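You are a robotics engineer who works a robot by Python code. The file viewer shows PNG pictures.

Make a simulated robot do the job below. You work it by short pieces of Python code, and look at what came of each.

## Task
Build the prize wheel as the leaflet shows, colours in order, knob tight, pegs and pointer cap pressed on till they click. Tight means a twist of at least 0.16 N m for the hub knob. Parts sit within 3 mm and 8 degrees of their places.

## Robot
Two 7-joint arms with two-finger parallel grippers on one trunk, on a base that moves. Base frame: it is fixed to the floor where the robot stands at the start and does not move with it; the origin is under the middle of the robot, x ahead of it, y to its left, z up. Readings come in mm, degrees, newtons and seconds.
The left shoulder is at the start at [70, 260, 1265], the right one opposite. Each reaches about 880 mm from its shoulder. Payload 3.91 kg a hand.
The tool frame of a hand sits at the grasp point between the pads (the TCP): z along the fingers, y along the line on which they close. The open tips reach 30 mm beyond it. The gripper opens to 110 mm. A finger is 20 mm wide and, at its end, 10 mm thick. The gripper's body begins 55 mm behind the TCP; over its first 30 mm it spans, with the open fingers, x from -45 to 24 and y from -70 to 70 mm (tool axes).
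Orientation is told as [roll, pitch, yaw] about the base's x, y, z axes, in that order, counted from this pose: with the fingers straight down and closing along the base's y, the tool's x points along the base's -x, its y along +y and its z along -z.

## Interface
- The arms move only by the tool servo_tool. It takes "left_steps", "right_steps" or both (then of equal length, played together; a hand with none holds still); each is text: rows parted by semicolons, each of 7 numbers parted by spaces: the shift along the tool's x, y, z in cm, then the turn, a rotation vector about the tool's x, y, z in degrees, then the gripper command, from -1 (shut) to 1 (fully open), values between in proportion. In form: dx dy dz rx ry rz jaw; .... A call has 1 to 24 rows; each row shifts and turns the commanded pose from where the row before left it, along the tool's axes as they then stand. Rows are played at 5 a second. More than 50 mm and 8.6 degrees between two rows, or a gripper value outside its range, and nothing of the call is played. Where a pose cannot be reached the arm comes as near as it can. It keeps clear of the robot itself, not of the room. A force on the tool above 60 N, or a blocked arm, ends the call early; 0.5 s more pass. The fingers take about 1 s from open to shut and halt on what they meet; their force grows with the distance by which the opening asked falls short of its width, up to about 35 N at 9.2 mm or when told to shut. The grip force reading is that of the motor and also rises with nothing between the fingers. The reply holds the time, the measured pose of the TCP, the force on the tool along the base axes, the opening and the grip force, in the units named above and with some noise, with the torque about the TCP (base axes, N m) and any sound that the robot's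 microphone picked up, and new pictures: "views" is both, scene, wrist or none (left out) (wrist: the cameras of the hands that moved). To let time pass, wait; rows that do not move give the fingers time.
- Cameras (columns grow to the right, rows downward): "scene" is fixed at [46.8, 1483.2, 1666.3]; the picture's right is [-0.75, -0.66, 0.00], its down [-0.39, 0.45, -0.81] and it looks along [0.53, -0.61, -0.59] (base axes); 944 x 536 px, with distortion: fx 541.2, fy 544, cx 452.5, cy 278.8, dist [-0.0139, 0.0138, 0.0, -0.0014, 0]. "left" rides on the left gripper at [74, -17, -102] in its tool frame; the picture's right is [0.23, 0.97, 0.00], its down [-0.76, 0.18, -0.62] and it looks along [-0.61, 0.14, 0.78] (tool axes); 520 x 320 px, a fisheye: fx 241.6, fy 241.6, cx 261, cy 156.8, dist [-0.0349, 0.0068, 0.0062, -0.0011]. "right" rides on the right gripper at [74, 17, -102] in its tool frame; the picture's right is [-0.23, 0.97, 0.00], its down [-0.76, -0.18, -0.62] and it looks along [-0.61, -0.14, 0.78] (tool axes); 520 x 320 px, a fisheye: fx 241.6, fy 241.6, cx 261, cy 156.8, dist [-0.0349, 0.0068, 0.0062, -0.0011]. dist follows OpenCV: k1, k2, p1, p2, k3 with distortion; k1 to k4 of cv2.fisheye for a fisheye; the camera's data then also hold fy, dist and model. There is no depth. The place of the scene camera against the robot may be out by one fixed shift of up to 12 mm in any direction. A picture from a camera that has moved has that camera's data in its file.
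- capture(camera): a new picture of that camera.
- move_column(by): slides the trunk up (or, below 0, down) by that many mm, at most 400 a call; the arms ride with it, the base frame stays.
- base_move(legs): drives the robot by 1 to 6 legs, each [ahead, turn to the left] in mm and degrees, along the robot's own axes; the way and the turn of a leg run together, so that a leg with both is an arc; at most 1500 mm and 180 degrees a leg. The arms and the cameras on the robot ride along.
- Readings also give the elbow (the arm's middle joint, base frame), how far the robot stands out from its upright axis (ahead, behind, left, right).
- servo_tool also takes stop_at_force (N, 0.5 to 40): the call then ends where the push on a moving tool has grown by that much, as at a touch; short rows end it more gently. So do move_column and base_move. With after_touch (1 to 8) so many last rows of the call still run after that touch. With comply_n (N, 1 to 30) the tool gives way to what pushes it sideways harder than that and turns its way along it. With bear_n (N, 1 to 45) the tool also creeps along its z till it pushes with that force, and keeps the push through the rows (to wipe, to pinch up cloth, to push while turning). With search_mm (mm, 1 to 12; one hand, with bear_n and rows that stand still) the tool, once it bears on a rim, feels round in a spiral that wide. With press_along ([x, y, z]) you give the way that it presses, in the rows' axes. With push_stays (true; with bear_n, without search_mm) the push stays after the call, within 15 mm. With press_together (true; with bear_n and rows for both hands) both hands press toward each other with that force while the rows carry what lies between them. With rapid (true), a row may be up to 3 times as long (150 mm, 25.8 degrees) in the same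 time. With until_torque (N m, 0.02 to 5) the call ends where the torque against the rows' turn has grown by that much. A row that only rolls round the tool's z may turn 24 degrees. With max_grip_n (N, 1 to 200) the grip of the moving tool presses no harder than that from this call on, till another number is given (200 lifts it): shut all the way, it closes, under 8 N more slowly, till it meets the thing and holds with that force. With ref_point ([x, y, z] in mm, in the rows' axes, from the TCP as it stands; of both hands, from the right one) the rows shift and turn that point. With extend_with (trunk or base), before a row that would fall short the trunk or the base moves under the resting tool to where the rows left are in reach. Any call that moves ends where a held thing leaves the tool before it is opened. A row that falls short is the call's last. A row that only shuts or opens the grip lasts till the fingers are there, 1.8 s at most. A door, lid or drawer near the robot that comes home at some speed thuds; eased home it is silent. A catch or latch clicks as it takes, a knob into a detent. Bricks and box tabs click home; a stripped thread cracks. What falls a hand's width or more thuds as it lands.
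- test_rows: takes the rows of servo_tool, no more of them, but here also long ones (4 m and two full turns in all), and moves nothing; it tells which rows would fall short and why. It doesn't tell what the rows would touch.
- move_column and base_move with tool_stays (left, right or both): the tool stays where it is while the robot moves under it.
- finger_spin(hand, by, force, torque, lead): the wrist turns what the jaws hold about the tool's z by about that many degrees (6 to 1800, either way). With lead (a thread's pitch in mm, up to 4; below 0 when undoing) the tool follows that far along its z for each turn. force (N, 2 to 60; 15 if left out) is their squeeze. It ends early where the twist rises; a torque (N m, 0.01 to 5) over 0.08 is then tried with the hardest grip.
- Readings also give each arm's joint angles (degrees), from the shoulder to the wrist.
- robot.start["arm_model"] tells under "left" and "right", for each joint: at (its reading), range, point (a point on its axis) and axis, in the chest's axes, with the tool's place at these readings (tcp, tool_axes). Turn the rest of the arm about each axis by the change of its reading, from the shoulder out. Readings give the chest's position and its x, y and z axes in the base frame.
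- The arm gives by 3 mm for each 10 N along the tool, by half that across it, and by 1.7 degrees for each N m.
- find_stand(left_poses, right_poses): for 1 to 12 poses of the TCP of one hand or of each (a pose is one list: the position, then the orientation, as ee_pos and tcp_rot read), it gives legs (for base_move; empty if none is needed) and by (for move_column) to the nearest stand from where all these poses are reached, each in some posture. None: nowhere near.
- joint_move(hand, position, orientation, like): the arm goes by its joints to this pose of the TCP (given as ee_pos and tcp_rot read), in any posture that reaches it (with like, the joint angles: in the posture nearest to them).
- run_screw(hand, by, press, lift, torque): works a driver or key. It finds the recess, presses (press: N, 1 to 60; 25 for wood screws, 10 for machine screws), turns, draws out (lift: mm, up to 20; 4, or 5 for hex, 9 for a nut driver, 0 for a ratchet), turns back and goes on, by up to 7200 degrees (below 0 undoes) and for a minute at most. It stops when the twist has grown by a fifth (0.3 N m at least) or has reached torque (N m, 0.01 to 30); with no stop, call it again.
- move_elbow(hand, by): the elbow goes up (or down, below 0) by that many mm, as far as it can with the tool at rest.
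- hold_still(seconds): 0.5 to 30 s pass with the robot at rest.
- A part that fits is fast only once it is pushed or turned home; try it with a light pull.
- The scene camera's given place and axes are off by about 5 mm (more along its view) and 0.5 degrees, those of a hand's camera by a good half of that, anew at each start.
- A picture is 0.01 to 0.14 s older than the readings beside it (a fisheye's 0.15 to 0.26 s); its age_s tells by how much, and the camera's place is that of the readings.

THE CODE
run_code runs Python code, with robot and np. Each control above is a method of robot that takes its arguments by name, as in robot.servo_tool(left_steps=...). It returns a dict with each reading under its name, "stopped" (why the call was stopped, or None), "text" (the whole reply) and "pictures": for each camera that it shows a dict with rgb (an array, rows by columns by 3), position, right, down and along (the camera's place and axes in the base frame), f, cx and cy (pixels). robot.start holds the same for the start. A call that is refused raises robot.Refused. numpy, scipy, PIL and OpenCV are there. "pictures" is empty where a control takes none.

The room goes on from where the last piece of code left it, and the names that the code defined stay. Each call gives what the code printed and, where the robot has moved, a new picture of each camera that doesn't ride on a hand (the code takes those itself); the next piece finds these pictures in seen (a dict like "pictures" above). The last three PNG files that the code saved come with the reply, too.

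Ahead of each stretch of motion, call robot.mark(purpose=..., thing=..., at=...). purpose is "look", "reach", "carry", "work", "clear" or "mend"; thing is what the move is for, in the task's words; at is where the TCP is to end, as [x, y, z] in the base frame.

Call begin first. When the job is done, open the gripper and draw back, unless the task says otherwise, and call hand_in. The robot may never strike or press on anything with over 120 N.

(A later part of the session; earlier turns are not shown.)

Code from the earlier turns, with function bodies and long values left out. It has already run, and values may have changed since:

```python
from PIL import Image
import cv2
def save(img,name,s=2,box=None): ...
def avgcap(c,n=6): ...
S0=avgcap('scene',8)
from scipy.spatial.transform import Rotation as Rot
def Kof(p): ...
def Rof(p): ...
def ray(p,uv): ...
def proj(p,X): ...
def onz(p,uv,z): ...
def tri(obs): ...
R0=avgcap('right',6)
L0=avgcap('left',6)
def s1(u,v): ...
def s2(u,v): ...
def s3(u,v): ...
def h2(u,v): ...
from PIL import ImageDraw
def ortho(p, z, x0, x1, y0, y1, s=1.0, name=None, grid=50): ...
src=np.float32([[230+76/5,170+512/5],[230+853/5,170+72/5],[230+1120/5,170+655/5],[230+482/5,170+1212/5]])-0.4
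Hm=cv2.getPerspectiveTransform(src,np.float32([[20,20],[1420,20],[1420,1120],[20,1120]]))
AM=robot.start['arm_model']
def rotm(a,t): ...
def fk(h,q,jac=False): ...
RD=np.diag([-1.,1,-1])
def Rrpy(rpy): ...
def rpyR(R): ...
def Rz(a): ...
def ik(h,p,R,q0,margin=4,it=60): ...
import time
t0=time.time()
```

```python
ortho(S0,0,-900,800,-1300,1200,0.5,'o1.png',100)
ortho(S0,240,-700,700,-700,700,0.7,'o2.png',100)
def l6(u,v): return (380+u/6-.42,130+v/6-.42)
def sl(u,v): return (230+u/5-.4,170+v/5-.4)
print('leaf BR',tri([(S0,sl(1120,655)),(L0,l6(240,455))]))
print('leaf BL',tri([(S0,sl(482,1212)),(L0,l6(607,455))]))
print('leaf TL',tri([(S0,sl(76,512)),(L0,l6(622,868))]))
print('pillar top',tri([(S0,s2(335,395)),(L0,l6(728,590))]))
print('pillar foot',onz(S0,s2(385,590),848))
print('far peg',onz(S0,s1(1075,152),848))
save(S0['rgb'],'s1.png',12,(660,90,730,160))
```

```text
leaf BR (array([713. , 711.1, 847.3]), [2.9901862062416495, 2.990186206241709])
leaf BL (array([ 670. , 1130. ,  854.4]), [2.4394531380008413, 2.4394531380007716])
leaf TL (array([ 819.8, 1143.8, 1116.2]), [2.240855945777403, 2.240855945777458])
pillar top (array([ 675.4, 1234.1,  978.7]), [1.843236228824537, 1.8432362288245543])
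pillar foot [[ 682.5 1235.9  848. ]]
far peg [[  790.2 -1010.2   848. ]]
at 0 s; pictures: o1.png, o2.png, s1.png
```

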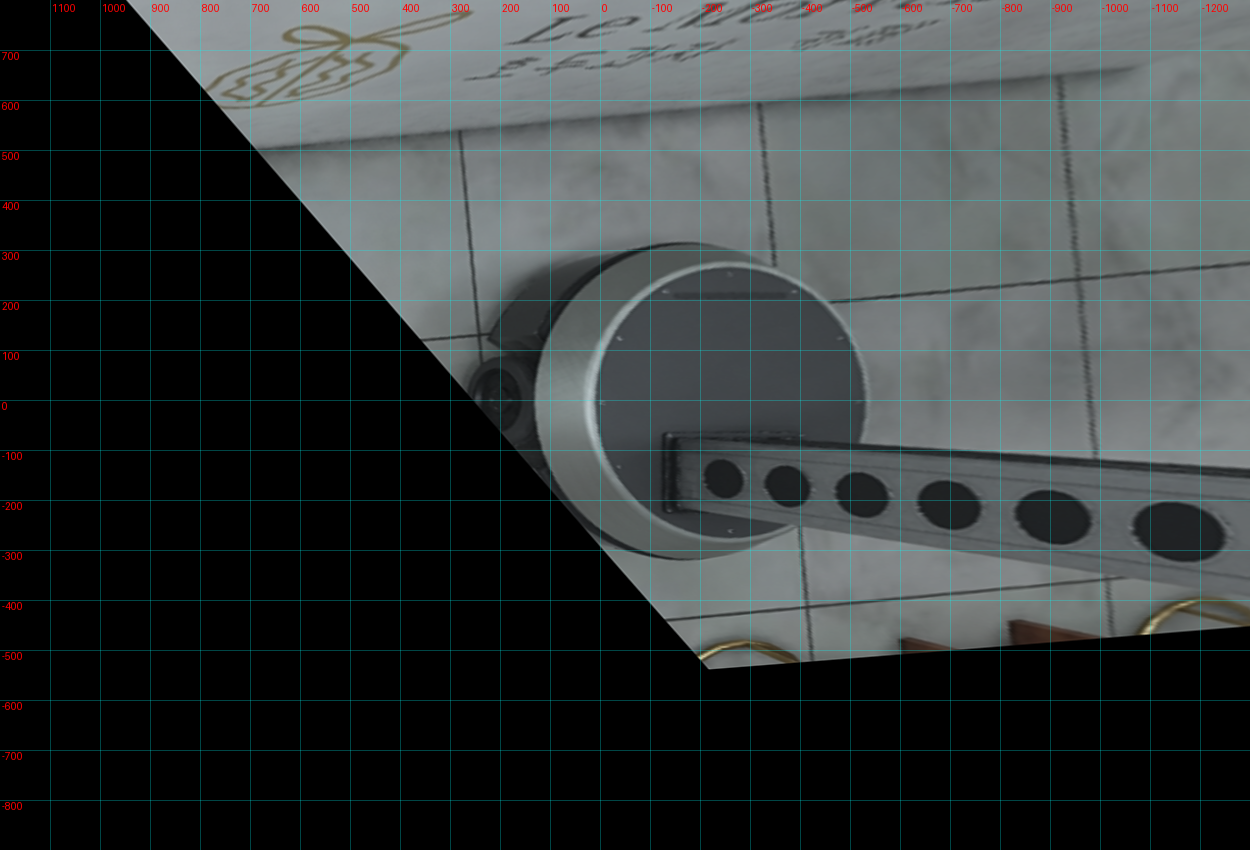

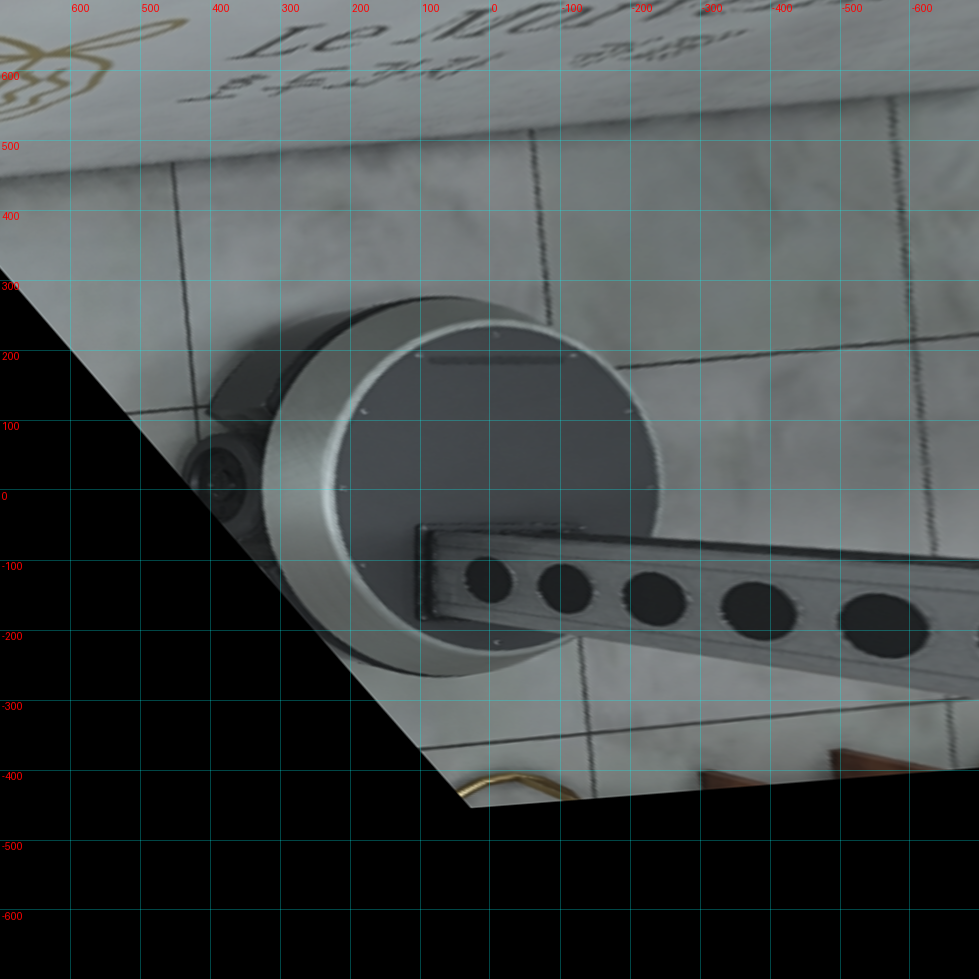

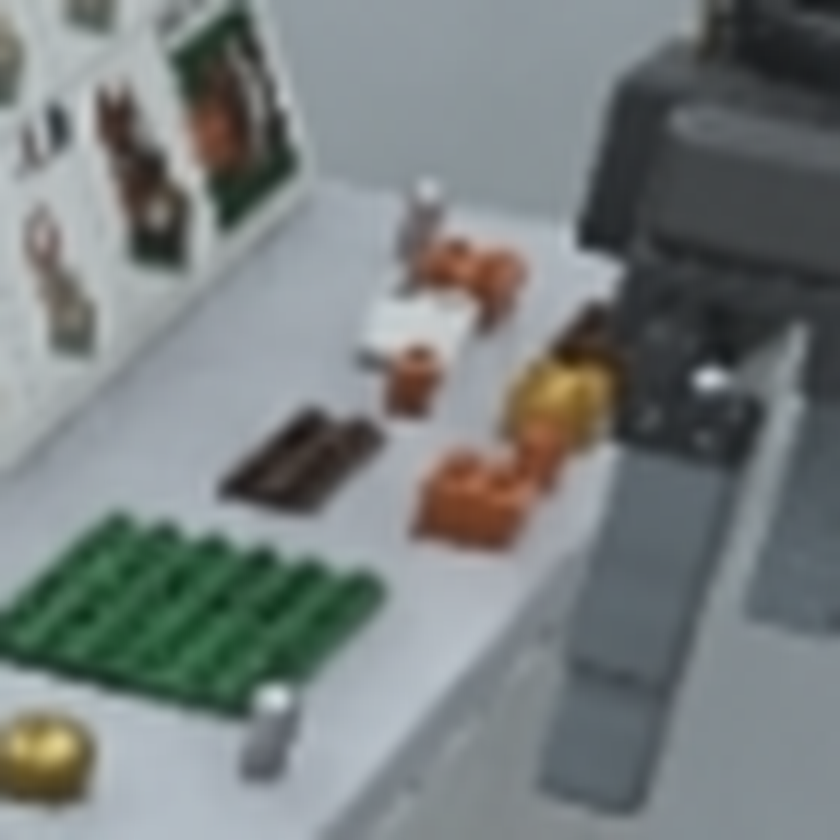

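```python
CAM0={'left':dict(t=np.array([74,-17,-102.]),R=np.array([[0.23,0.97,0],[-0.76,0.18,-0.62],[-0.61,0.14,0.78]])),}
st=robot.start
def avgpose(c,n=8):
    ps=[robot.capture(camera=c)['pictures'][c] for i in range(n)]
    print(np.std([p['position'] for p in ps],axis=0)*10, np.std([p['along'] for p in ps],axis=0)*1e4)
avgpose('left');avgpose('right')
for h in ['left','right']:
    p=st['pictures'].get(h) if h in st['pictures'] else (L0 if h=='left' else R0)
    Rt=Rrpy(st[h+'_tcp_rot']);t=np.array(st[h+'_ee_pos'])
    print(h,Rt.T@(p['position']-t));print(np.round(Rof(p)@Rt,4).tolist())
def overlay(p,pts,name,s=4,box=None,lines=None,rad=2):
    im=Image.fromarray(p['rgb'])
    if box is None: box=(0,0,im.width,im.height)
    im=im.crop(box);im=im.resize((int(im.width*s),int(im.height*s)),Image.BICUBIC);d=ImageDraw.Draw(im)
    def T(X): 
        uv=proj(p,X);return (uv-np.array(box[:2])+.5)*s
    if pts is not None and len(pts):
        for u,v in T(pts): d.ellipse([u-rad,v-rad,u+rad,v+rad],outline=(255,0,255))
    for L in (lines or []):
        d.line([tuple(x) for x in T(L)],fill=(0,255,0),width=1)
    if name: im.save(name)
    return im
for h,p in [('left',L0),('right',R0)]:
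    Rt=Rrpy(st[h+'_tcp_rot']);t=np.array(st[h+'_ee_pos'])
    lines=[]
    for sg in [1,-1]:
        Lt=np.r_[np.linspace([10,55*sg,-40],[10,55*sg,30],10),np.linspace([-10,55*sg,30],[-10,55*sg,-40],10)]
        lines.append(Lt@Rt.T+t)
        lines.append(np.array([[10,55*sg,30],[10,65*sg,30],[10,65*sg,0]])@Rt.T+t)
    overlay(p,None,h+'.png',4,(70,60,430,230),lines)
```

```text
[0. 0. 0.] [0. 0. 0.]
[0. 0. 0.] [0. 0. 0.]
left [  72.3  -17.4 -103.3]
[[0.2273, 0.9739, 0.0004], [-0.7591, 0.1773, -0.6263], [-0.61, 0.1421, 0.7796]]
right [  73.    15.9 -101.9]
[[-0.2277, 0.9738, -0.0028], [-0.7612, -0.1798, -0.6231], [-0.6072, -0.1398, 0.7821]]
at 0 s; pictures: left.png, right.png
```

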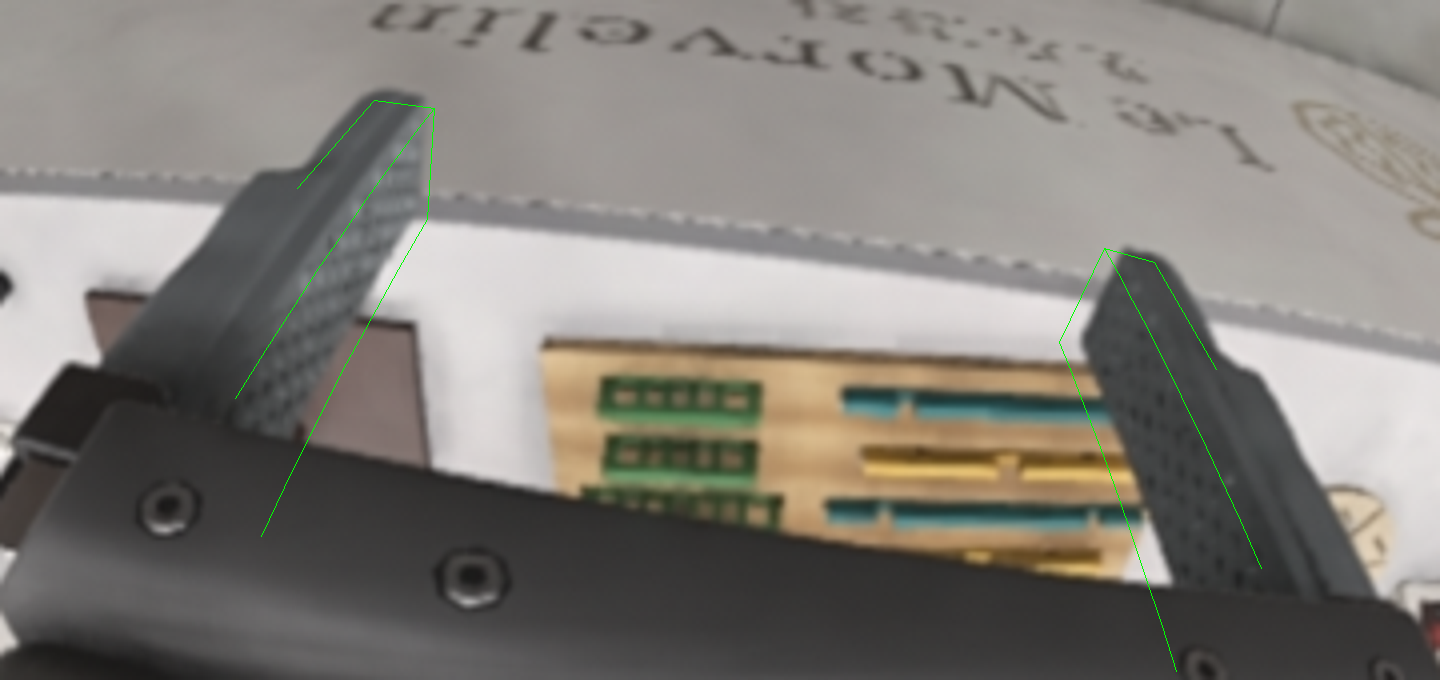

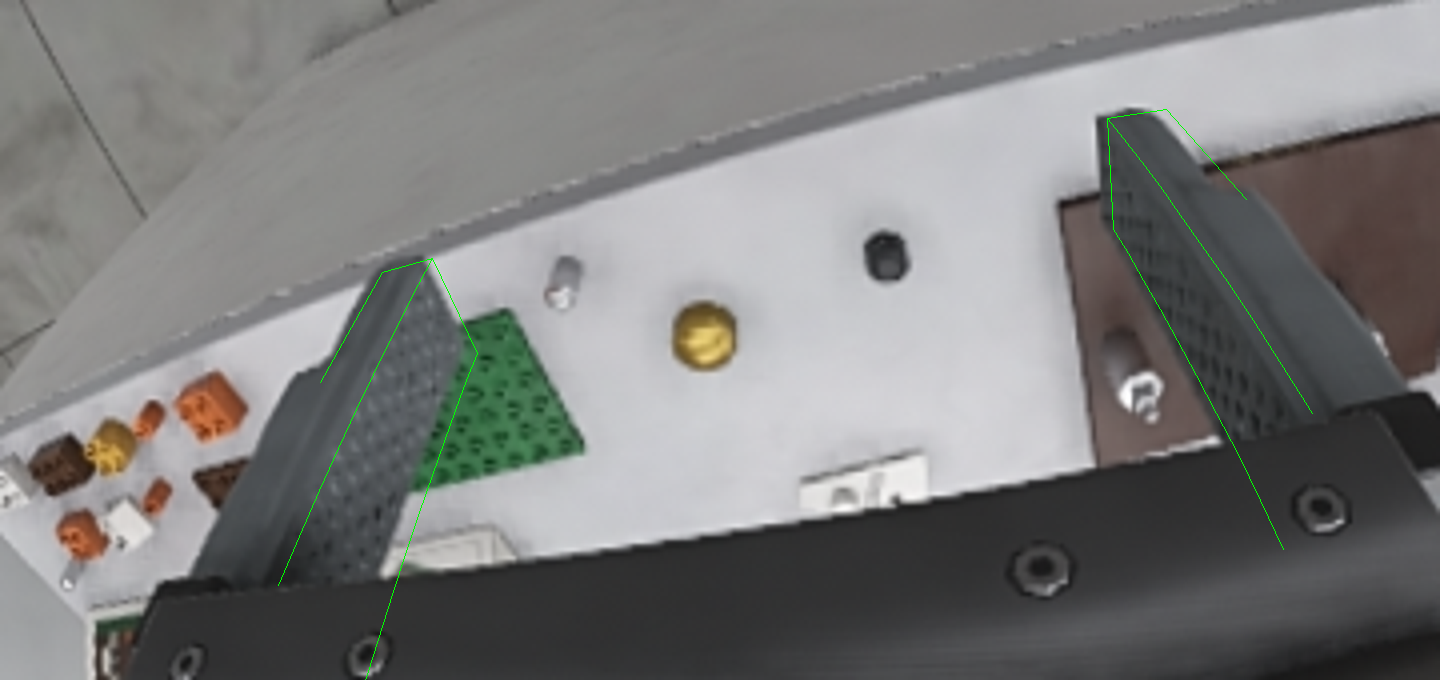

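```python
for i in range(3):
    r=robot.capture(camera='left');print(r['text'],r['taken'],r['pictures']['left']['position'].tolist(),r['pictures']['left']['age_s']);time.sleep(0.3)
r=robot.test_rows(left_steps="0 0 0 0 0 0 1");print(r)
r=robot.find_stand(left_poses=[[555,698,890,0,0,-90]],right_poses=[[722,575,900,0,0,90]]);print(r)
print(st['pictures'].keys())
```

```text
taken  [303.9, 72.0, 1262.7] 0.236
taken  [303.9, 72.0, 1262.7] 0.236
taken  [303.9, 72.0, 1262.7] 0.236
{'stopped': None, 'text': 'every row is in reach', 'every row is in reach': '', 'pictures': {}}
{'stopped': None, 'text': 'legs: [[0.0, 74.1], [546.0, 0.0], [0.0, -59.1]]\nby: 0.0', 'legs': [[0.0, 74.1], [546.0, 0.0], [0.0, -59.1]], 'by': 0.0, 'pictures': {}}
dict_keys(['scene', 'right', 'left'])
at 0 s; pictures: scene
```

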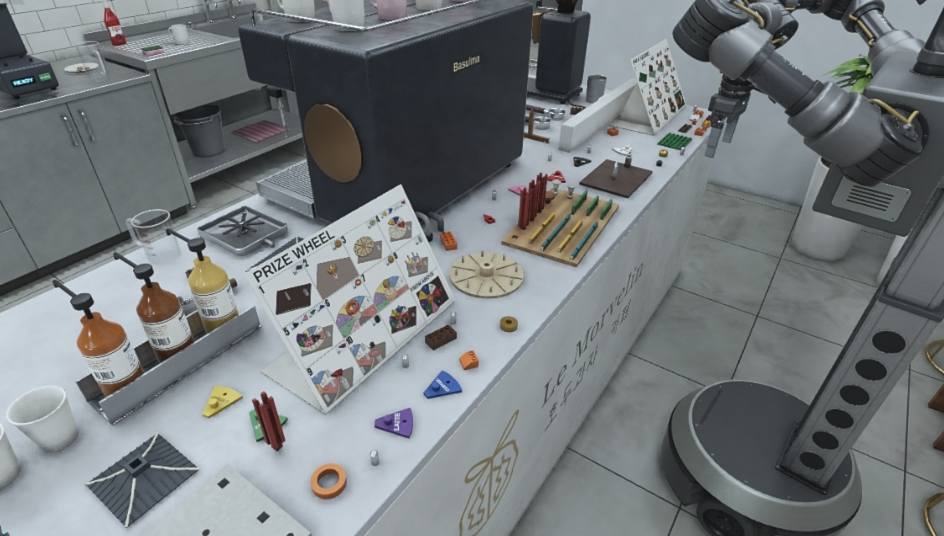

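```python
PSI=5.25;NV=np.array([np.cos(np.radians(PSI)),np.sin(np.radians(PSI))]);TV=np.array([-NV[1],NV[0]]);EDGE=558
def ud(u,d): return NV*(EDGE+d)+TV*u
cur=dict(robot.start);LOG=[]
JAW={'left':1.0,'right':1.0}
def upd(r):
    for k,v in r.items():
        if k not in('pictures',): cur[k]=v
    LOG.append({k:v for k,v in r.items() if k!='pictures'})
    return r
def pose(h): return np.array(cur[h+'_ee_pos'],float),Rrpy(cur[h+'_tcp_rot'])
def show(h=None):
    for hh in ([h] if h else ['left','right']):
        print(hh,'p',cur[hh+'_ee_pos'],'rot',cur[hh+'_tcp_rot'],'F',cur[hh+'_contact_force'],'T',cur[hh+'_ft_torque'],'w',cur[hh+'_grip_width'],cur[hh+'_gripper_force'],'q',np.round(cur[hh+'_joint angles']).astype(int).tolist())
    print('  t',cur['time_s'],'base',cur['robot x, y, heading'],'chest z',cur['chest position'][2],'stopped',cur['stopped'])
KNOWN=set(robot.start.keys())
def extra(r):
    for l in r['text'].split('\n'):
        if l.split(':')[0] not in KNOWN: print('  >',l)
def wrap(a): return (a+180)%360-180
def jw(w): return float(np.clip(w/55-1,-1,1))
def legs_to(xy,hd,rev=False,frm=None):
    x,y,h0=frm if frm is not None else cur['robot x, y, heading']
    v=np.array(xy)-[x,y];L=np.linalg.norm(v);a=np.degrees(np.arctan2(v[1],v[0]))
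    if L<5: return [[0,round(wrap(hd-h0),1)]]
    if rev: a+=180;L=-L
    return [[0,round(wrap(a-h0),1)],[round(L),0],[0,round(wrap(hd-a),1)]]
def drive(legs,**k):
    r=upd(robot.base_move(legs=[[float(a),float(b)] for a,b in legs],**k));extra(r);show();return r
def reach(h,base,p,yaw,zc=None,q0=None,margin=4):
    # joint solution for a top-down pose from a planned stand (j7 left unbounded)
    zc=zc or cur['chest position'][2]
    pr=Rz(-base[2])@(np.array(p,float)-[base[0],base[1],zc])
    old=AM[h]['range'][6];AM[h]['range'][6]=[-720,720]
    sg=1 if h=='right' else -1
    q,ok=ik(h,pr,RD,AM[h]['at'] if q0 is None else q0,margin)
    AM[h]['range'][6]=old
    r=np.hypot(pr[0]-70,pr[1]+260*sg)
    return ok,round(r),pr.round().tolist(),'j7=%d'%wrap(q[6]-sg*(yaw-base[2])*AM_S[h]),q.round().astype(int).tolist()
AM_S={'right':1,'left':1}
def plan(h,wps,step=40,rstep=8.0,blend=40,ease=True,start=None):
    # wps: (pos, yaw change-aware absolute yaw or None, jaw or None); returns list of (p,R,jaw)
    p0,R0=start if start else pose(h)
    y0=rpyR(R0)[2];P=[p0];Y=[y0];J=[JAW[h]]
    for w in wps:
        P.append(np.array(w[0],float))
        if len(w)>1 and w[1] is not None:
            Y.append(Y[-1]+wrap(w[1]-Y[-1])+(w[3] if len(w)>3 else 0))
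        else: Y.append(Y[-1])
        J.append(w[2] if len(w)>2 and w[2] is not None else J[-1])
    K=step/rstep
    Q=np.c_[np.array(P),np.array(Y)*K,np.array(J)*1e-3]
    pts=[Q[0]]
    for i in range(1,len(Q)-1):
        a=Q[i-1]-Q[i];b=Q[i+1]-Q[i];la=np.linalg.norm(a[:3])+1e-9;lb=np.linalg.norm(b[:3])+1e-9
        A=Q[i]+a*min(blend/la,0.5);B=Q[i]+b*min(blend/lb,0.5)
        for t in np.linspace(0,1,9): pts.append((1-t)**2*A+2*t*(1-t)*Q[i]+t*t*B)
    pts.append(Q[-1]);pts=np.array(pts)
    dd=np.diff(pts,axis=0);ds=np.maximum(np.linalg.norm(dd[:,:3],axis=1),np.abs(dd[:,3]))+1e-6
    s=np.r_[0,np.cumsum(ds)]
    return dict(pts=pts,s=s,K=K,step=step,ease=ease,p0=p0,R0=R0,y0=y0)
def nrows(pl): return max(2,int(np.ceil(pl['s'][-1]/pl['step']+(1.1 if pl['ease'] else 0))))
def rows_of(pl,n=None,level=True):
    n=n or nrows(pl);w=np.ones(n)
    if pl['ease'] and n>2: w[0]=0.55;w[-1]=0.35
    si=np.cumsum(w)/w.sum()*pl['s'][-1]
    Qs=np.array([np.interp(si,pl['s'],pl['pts'][:,k]) for k in range(5)]).T
    tilt=Rot.from_matrix(pl['R0']@(Rz(pl['y0'])@RD).T).as_rotvec()
    p,R=pl['p0'],pl['R0'];rows=[]
    for i,q in enumerate(Qs):
        f=max(0,1-(i+1)/max(1,n*0.6)) if level else 1
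        Rn=Rot.from_rotvec(tilt*f).as_matrix()@Rz(q[3]/pl['K'])@RD
        rows.append(np.r_[R.T@(q[:3]-p)/10,np.degrees(Rot.from_matrix(R.T@Rn).as_rotvec()),np.clip(q[4]*1e3,-1,1)]);p,R=q[:3],Rn
    return rows
def txt(rows): return '; '.join(' '.join('%.4f'%v for v in r) for r in rows)
PIC={}
def run(rowsd,test=True,quiet=False,**k):
    n=len(next(iter(rowsd.values())))
    if test and n<=24:
        t=robot.test_rows(**{h+'_steps':txt(r) for h,r in rowsd.items()})
        if 'every row is in reach' not in t['text']: print('TEST:',t['text']);raise RuntimeError('not reachable')
    m=int(np.ceil(n/24));c=int(np.ceil(n/m))
    for i in range(0,n,c):
        if test and n>24:
            t=robot.test_rows(**{h+'_steps':txt(r[i:i+c]) for h,r in rowsd.items()})
            if 'every row is in reach' not in t['text']: print('TEST:',t['text']);raise RuntimeError('not reachable')
        r=upd(robot.servo_tool(views='none',**{h+'_steps':txt(rr[i:i+c]) for h,rr in rowsd.items()},**k));extra(r)
        for h,rr in rowsd.items(): JAW[h]=float(rr[i:i+c][-1][6])
        if r['stopped']: break
    if not quiet: show(list(rowsd)[0] if len(rowsd)==1 else None)
    return r
def go(left=None,right=None,step=40,blend=40,level=True,dry=False,kw={},**k):
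    pls={h:plan(h,w,step=step,blend=blend,**kw) for h,w in(('left',left),('right',right)) if w}
    n=max(nrows(p) for p in pls.values())
    rd={h:rows_of(p,n,level) for h,p in pls.items()}
    if dry:
        print(n,'rows',robot.test_rows(**{h+'_steps':txt(r[:24]) for h,r in rd.items()})['text']);return rd
    return run(rd,**k)
def mark(p,t,at): robot.mark(purpose=p,thing=t,at=[float(round(v,1)) for v in at])
B=[*ud(480,-335),10]
print(B,legs_to(B[:2],B[2]))
for z in(885,1000,1080):
    print(reach('left',B,[555,698,z],-60),reach('right',B,[720,575,z+15],70))
```

```text
[np.float64(178.14372189071642), np.float64(498.39122619777635), 10] [[0, np.float64(70.3)], [531, 0], [0, np.float64(-60.3)]]
(True, 360, [406.0, 131.0, -380.0], 'j7=116', [85, 18, -110, 116, -73, -13, -173]) (True, 535, [547.0, -19.0, -365.0], 'j7=107', [91, -3, -117, 73, -65, 9, 168])
(True, 360, [406.0, 131.0, -265.0], 'j7=125', [99, 20, -103, 126, -77, 2, -165]) (True, 535, [547.0, -19.0, -250.0], 'j7=111', [104, -1, -112, 80, -70, 17, 172])
(True, 360, [406.0, 131.0, -185.0], 'j7=127', [109, 21, -97, 128, -79, 14, -163]) (True, 535, [547.0, -19.0, -170.0], 'j7=110', [112, -1, -109, 80, -74, 25, 171])
at 0 s; pictures: none, as the robot has not moved
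```

```python
mark('reach','spacer',[555,698,882])
r=drive(legs_to(B[:2],B[2]))
def cap(h,n=3):
    p=avgcap(h,n);p['tcp']=pose(h);p['hand']=h;p['w']=cur[h+'_grip_width'];p['base']=list(cur['robot x, y, heading']);return p
La=cap('left');Ra=cap('right')
save(La['rgb'],'l.png',2.5);save(Ra['rgb'],'r.png',2.5)
```

```text
left p [534.3, 644.4, 1159.6] rot [-0.1, 0.0, 10.3] F [-0.1, 0.9, -0.3] T [-0.03, 0.01, 0.01] w 110.1 0.1 q [119, 16, -89, 128, -79, 27, -155]
right p [739.1, 210.1, 1128.2] rot [-0.1, 0.0, 10.3] F [-0.5, -0.8, -0.6] T [0.03, 0.02, 0.04] w 109.9 0.1 q [123, 47, -116, 105, -84, 21, 143]
  t 9.1 base [182.3, 485.7, 10.4] chest z 1264.6 stopped None
at 9 s; pictures: scene, l.png, r.png
```

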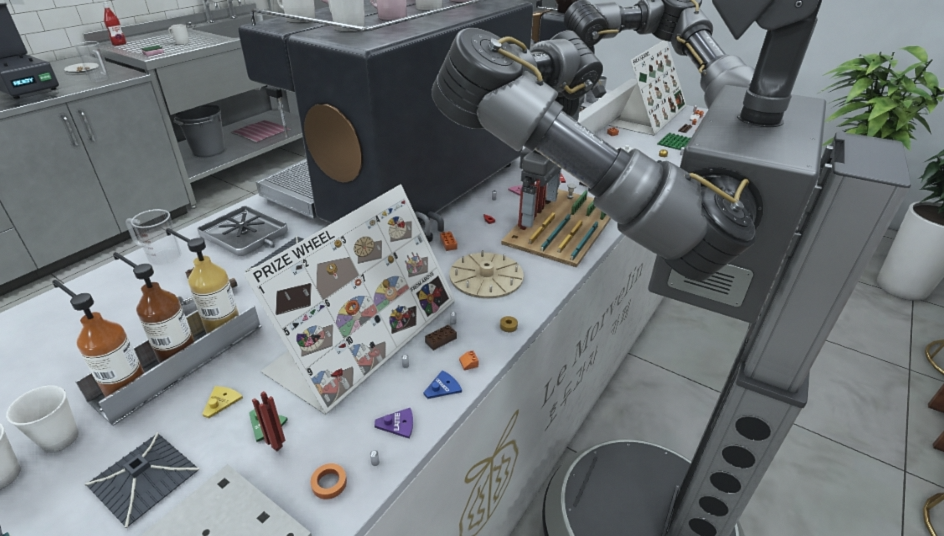

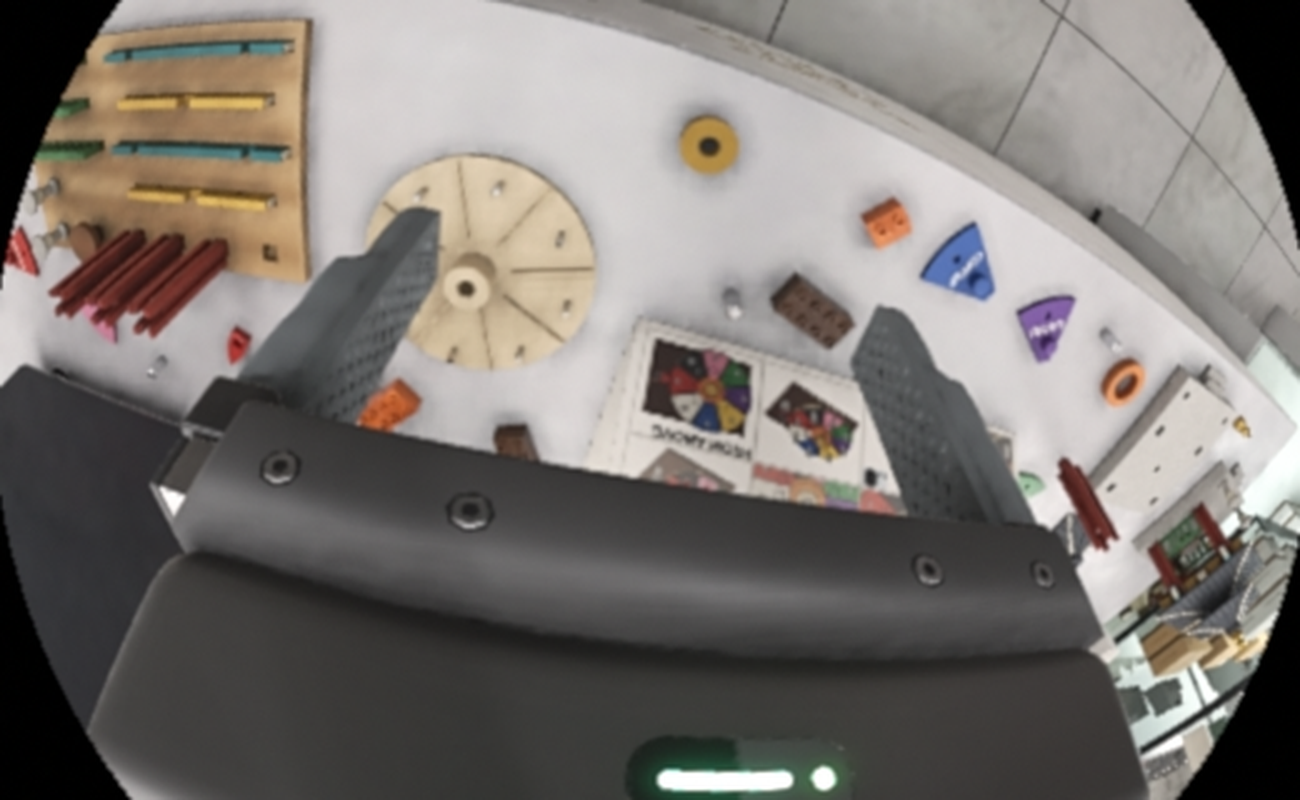

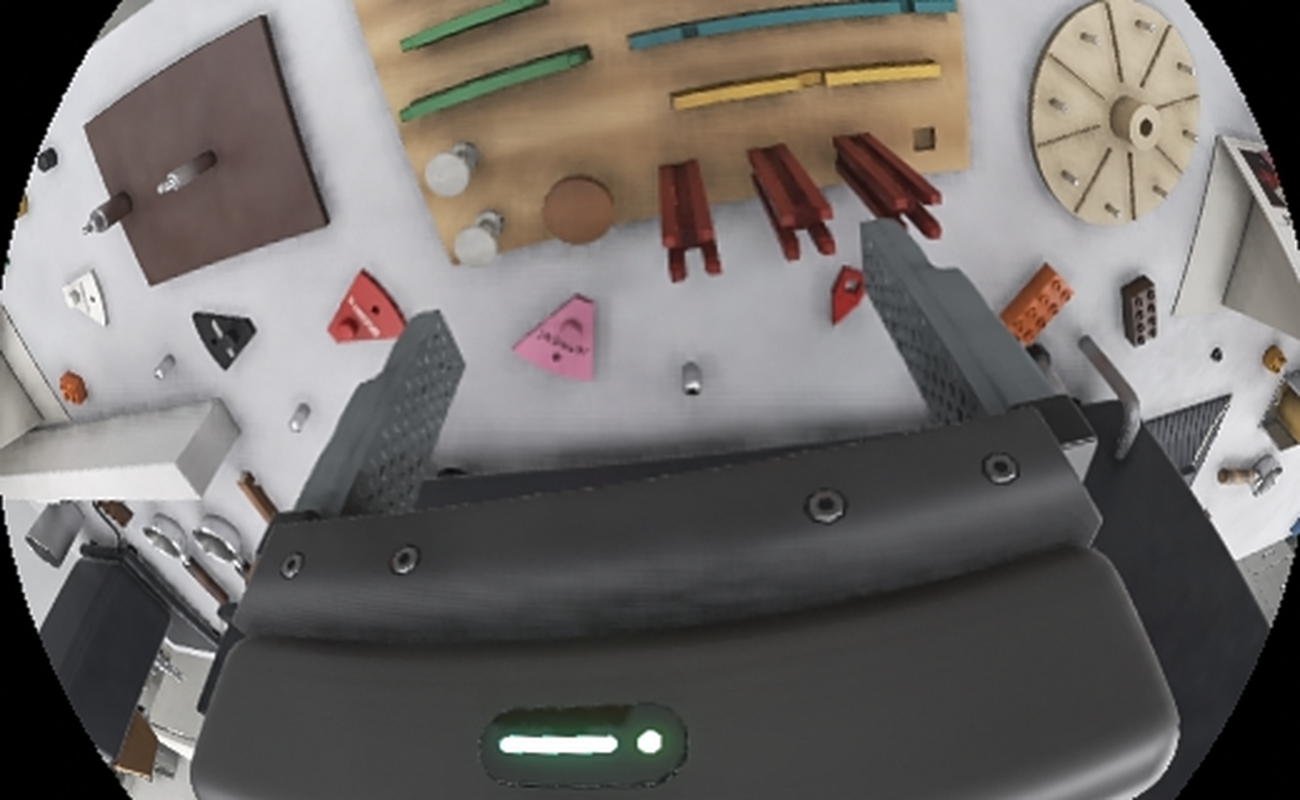

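```python
def h25(u,v): return (u/2.5-.3,v/2.5-.3)
print('hub top',tri([(La,h25(466,289)),(Ra,h25(1146,127))]),tri([(La,h25(466,289)),(Ra,h25(1146,127)),(S0,s3(434,522))]))
print('spacer top',tri([(La,h25(709,146)),(L0,l6(402,262))]),tri([(La,h25(709,146)),(S0,s3(545,808))]))
print('base corner',tri([(Ra,h25(264,15)),(R0,h2(871,177))]),tri([(Ra,h25(85,125)),(R0,h2(669,220))]))
print('axle foot',onz(Ra,h25(205,161),856),'post foot',onz(Ra,h25(120,203),856))
mark('reach','spacer',[555,698,882])
go(left=[([553,697,975],40,jw(70))])
Lb=cap('left');save(Lb['rgb'],'l.png',2.5)
```

```text
hub top (array([710.4, 568. , 883.3]), [1.7626354381369898, 1.7626354381371188]) (array([715.5, 571.5, 880.3]), [6.350835159888565, 3.317343321519109, 8.256374425036972])
spacer top (array([549.1, 688.8, 864.1]), [1.0258632662839404, 1.0258632662838094]) (array([556.4, 693.1, 858.4]), [7.407999202554627, 7.407999202554725])
base corner (array([625.9, -46.9, 856.7]), [0.18566800351960555, 0.18566800351964988]) (array([ 644. , -272.2,  856.5]), [1.927356047975682, 1.9273560479757657])
axle foot [[ 718.4 -135.   856. ]] post foot [[ 727.4 -258.8  856. ]]
  > left joints allow a turn about the tool's z of: [30.0, -310.0]
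left p [552.7, 697.2, 974.8] rot [0.2, 0.1, 40.0] F [-0.2, 0.2, 0.4] T [0.0, 0.0, 0.02] w 70.3 0.1 q [103, 18, -115, 125, -66, -1, -136]
  t 10.8 base [182.3, 485.7, 10.4] chest z 1265.9 stopped None
at 11 s; pictures: scene, l.png
```

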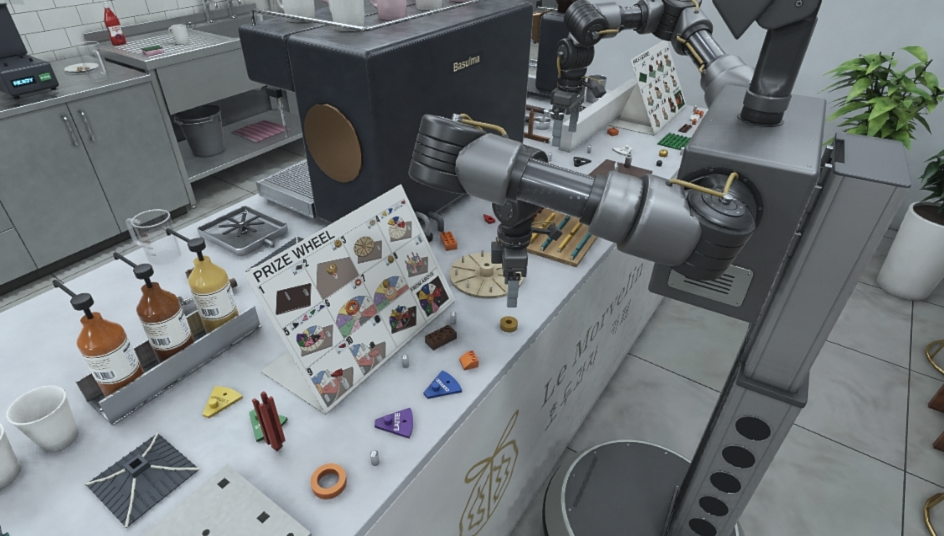

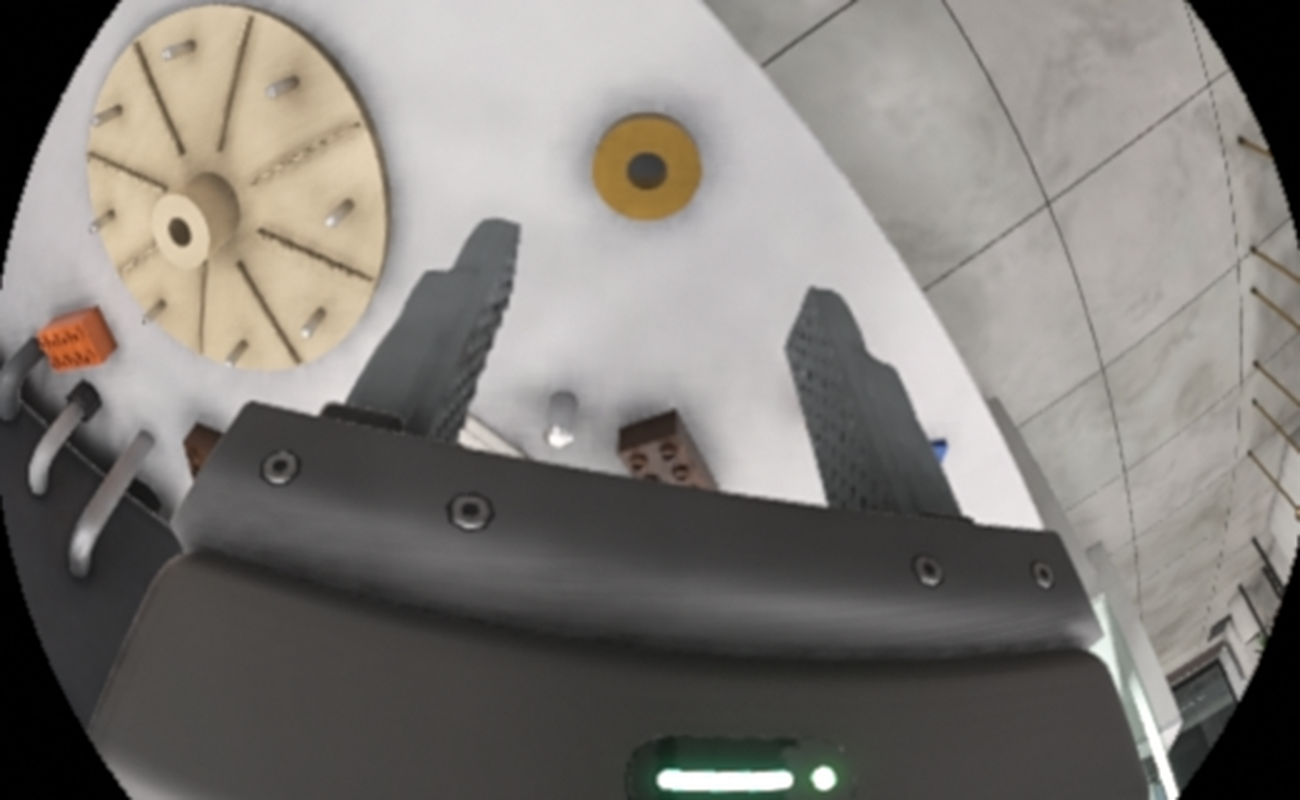

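```python
def crop(p,box,s,name=None,grid=10):
    im=Image.fromarray(p['rgb']).crop(box);im=im.resize((int(im.width*s),int(im.height*s)),Image.BICUBIC);d=ImageDraw.Draw(im,'RGBA')
    if grid:
        for u in range(int(np.ceil(box[0]/grid))*grid,box[2],grid):
            x=(u-box[0]+.5)*s;d.line([(x,0),(x,im.height)],fill=(0,255,255,50));d.text((x+1,0),str(u),fill=(255,0,0))
        for v in range(int(np.ceil(box[1]/grid))*grid,box[3],grid):
            y=(v-box[1]+.5)*s;d.line([(0,y),(im.width,y)],fill=(0,255,255,50));d.text((0,y),str(v),fill=(255,0,0))
    if name: im.save(name)
    return im
def tile(ims,name,cols=2):
    w=max(i.width for i in ims);h=max(i.height for i in ims);rows=(len(ims)+cols-1)//cols
    T=Image.new('RGB',(w*cols,h*rows))
    for k,i in enumerate(ims): T.paste(i,((k%cols)*w,(k//cols)*h))
    T.save(name)
tile([crop(La,(135,72,195,132),10),crop(La,(330,112,390,172),10),crop(Lb,(160,75,220,135),10),crop(Lb,(303,105,363,165),10)],'a.png')
tile([crop(Ra,(138,114,198,174),10),crop(Ra,(332,78,392,138),10),crop(R0,(138,114,198,174),10),crop(R0,(332,78,392,138),10)],'b.png')
```

```text
at 11 s; pictures: a.png, b.png
```

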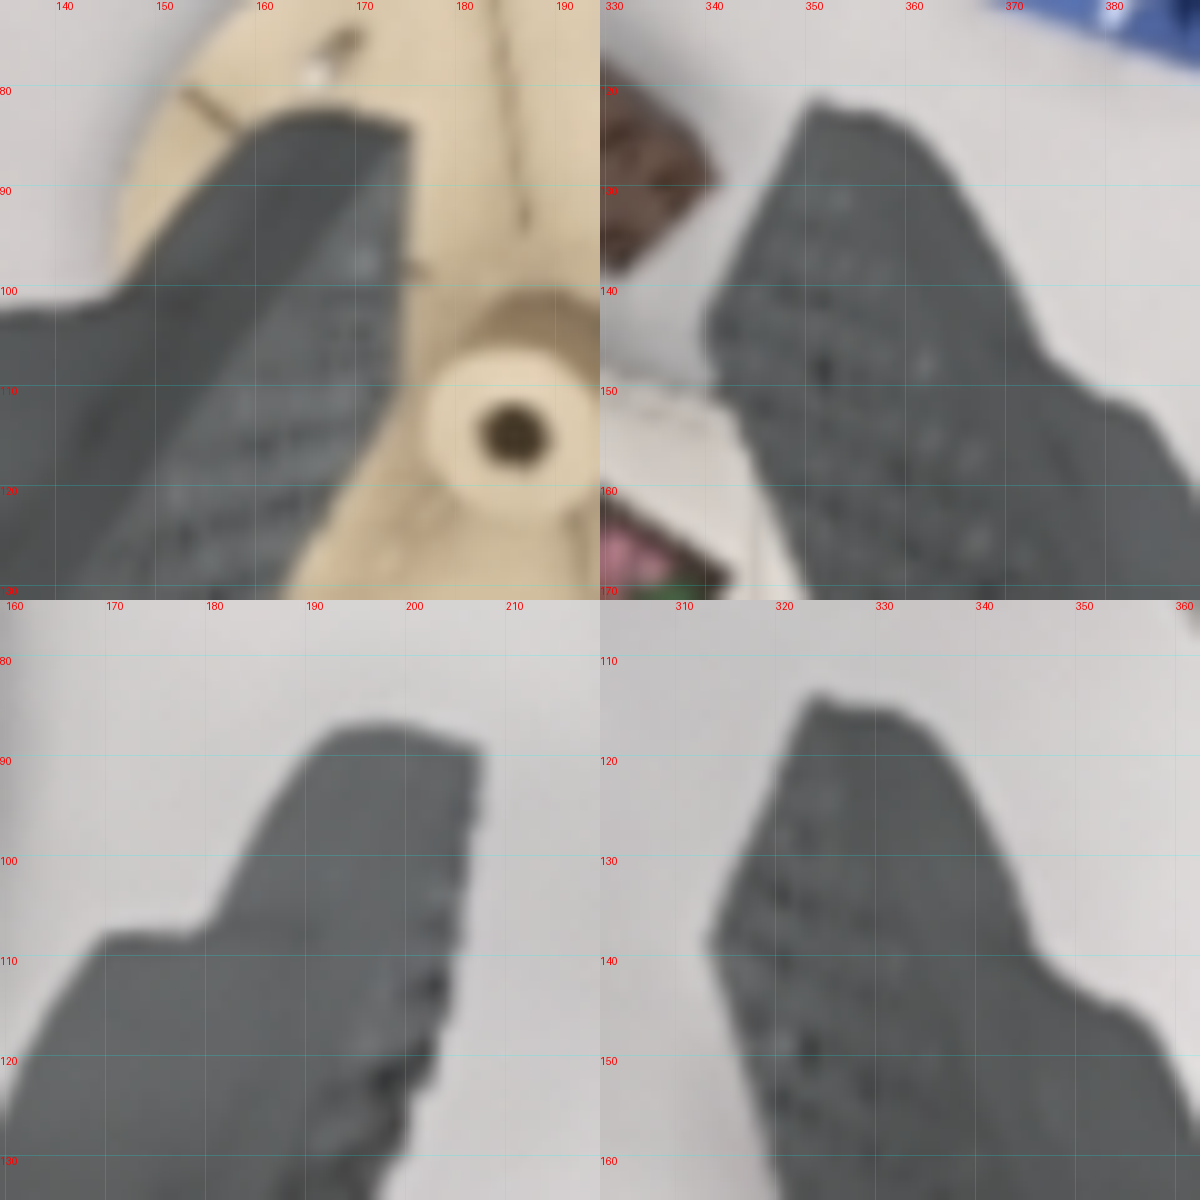

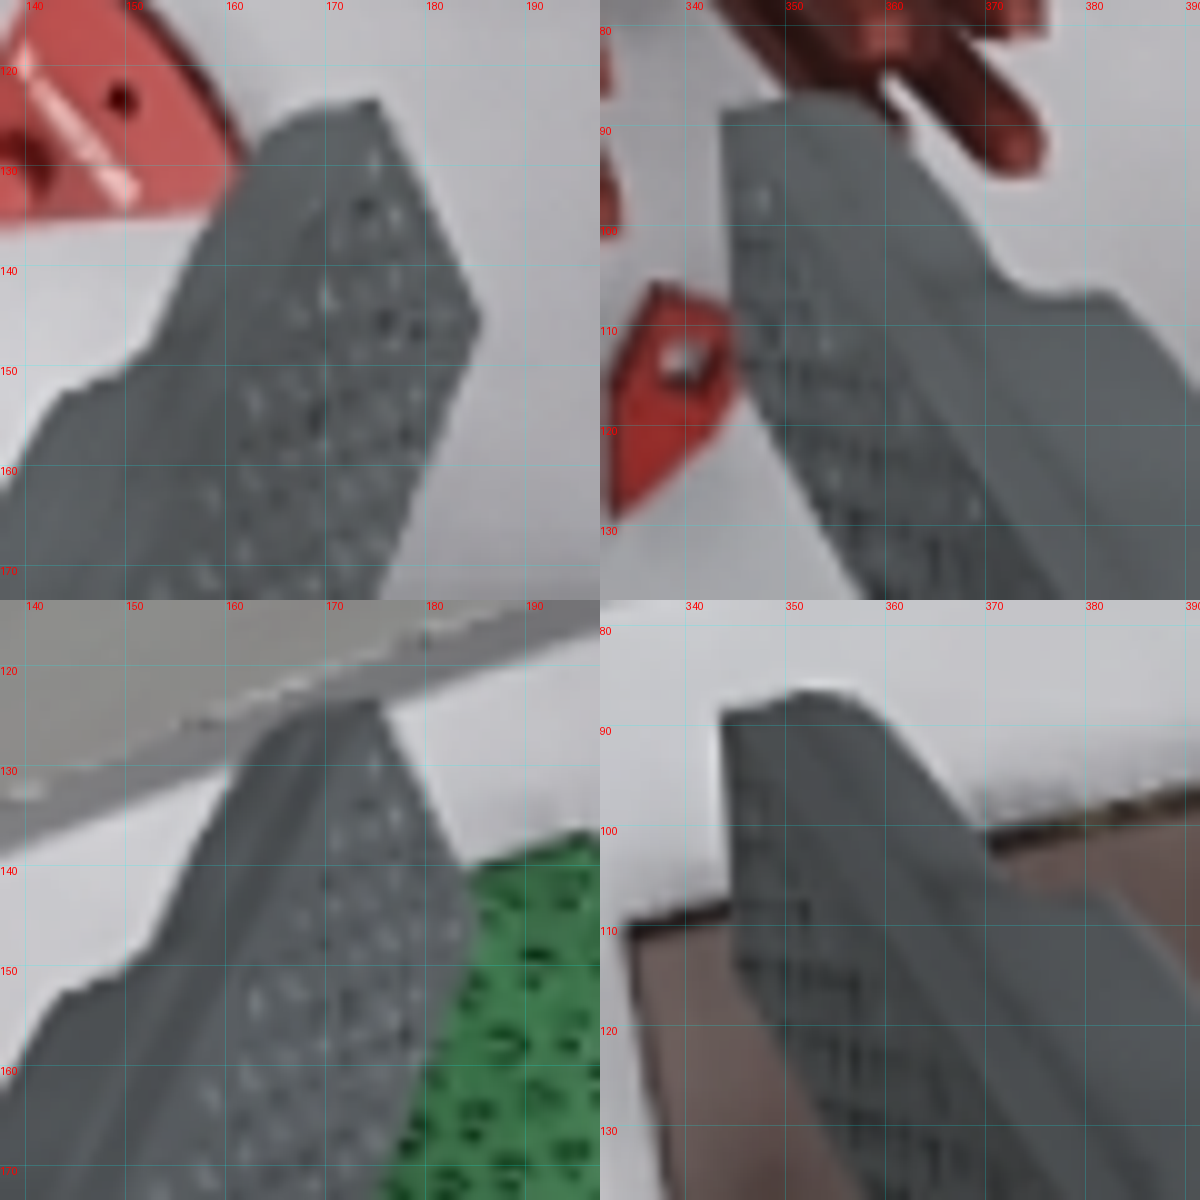

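```python
RN={'left':None,'right':None}
def camaxes(sg):
    t=np.array([74,17*sg,-102.]);al=np.array([-74,-17*sg,102.]);
    r=np.array([-17*sg,74,0.]);r/=np.linalg.norm(r)
    # pitch from the readings
    return t,r
for h,ps in(('left',[La,Lb]),('right',[Ra])):
    for p in ps:
        t,Rt=p['tcp'];print(h,(Rt.T@(p['position']-t)).round(2).tolist(),np.round(Rof(p)@Rt,4).tolist())
def dark_centroid(p,uv,r=4,sign=-1):
    g=p['rgb'].astype(float).mean(2);u,v=uv
    for _ in range(3):
        U,V=np.meshgrid(np.arange(int(round(u))-r-1,int(round(u))+r+2),np.arange(int(round(v))-r-1,int(round(v))+r+2))
        m=np.hypot(U-u,V-v)<=r;w=g[V,U]*sign;lo,hi=np.percentile(w[m],20),w[m].max();w=np.clip(w-(lo+0.35*(hi-lo)),0,0.4*(hi-lo))*m
        u,v=(w*U).sum()/w.sum(),(w*V).sum()/w.sum()
    return (u,v)
tile([crop(p,(int(u)-12,int(v)-12,int(u)+12,int(v)+12),12,grid=5) for p,(u,v) in [(La,(112,187)),(La,(188,204)),(La,(371,228)),(La,(417,230)),(Ra,(117,226)),(Ra,(162,223)),(Ra,(330,202)),(Ra,(400,187))]],'a.png',4)
crop(Lb,(25,0,175,160),8,'b.png')
tile([crop(La,(140,55,245,155),7),crop(Ra,(395,0,500,100),7)],'c.png')
```

```text
left [73.84, -19.49, -103.47] [[0.229, 0.9734, -0.0018], [-0.7608, 0.1779, -0.6241], [-0.6072, 0.1442, 0.7812]]
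left [71.85, -16.91, -104.53] [[0.2267, 0.9739, -0.0018], [-0.7631, 0.1766, -0.6217], [-0.6052, 0.1424, 0.7832]]
right [73.83, 16.39, -104.43] [[-0.2268, 0.9739, -0.0013], [-0.7622, -0.1784, -0.6223], [-0.6064, -0.1401, 0.7826]]
at 11 s; pictures: a.png, b.png, c.png
```

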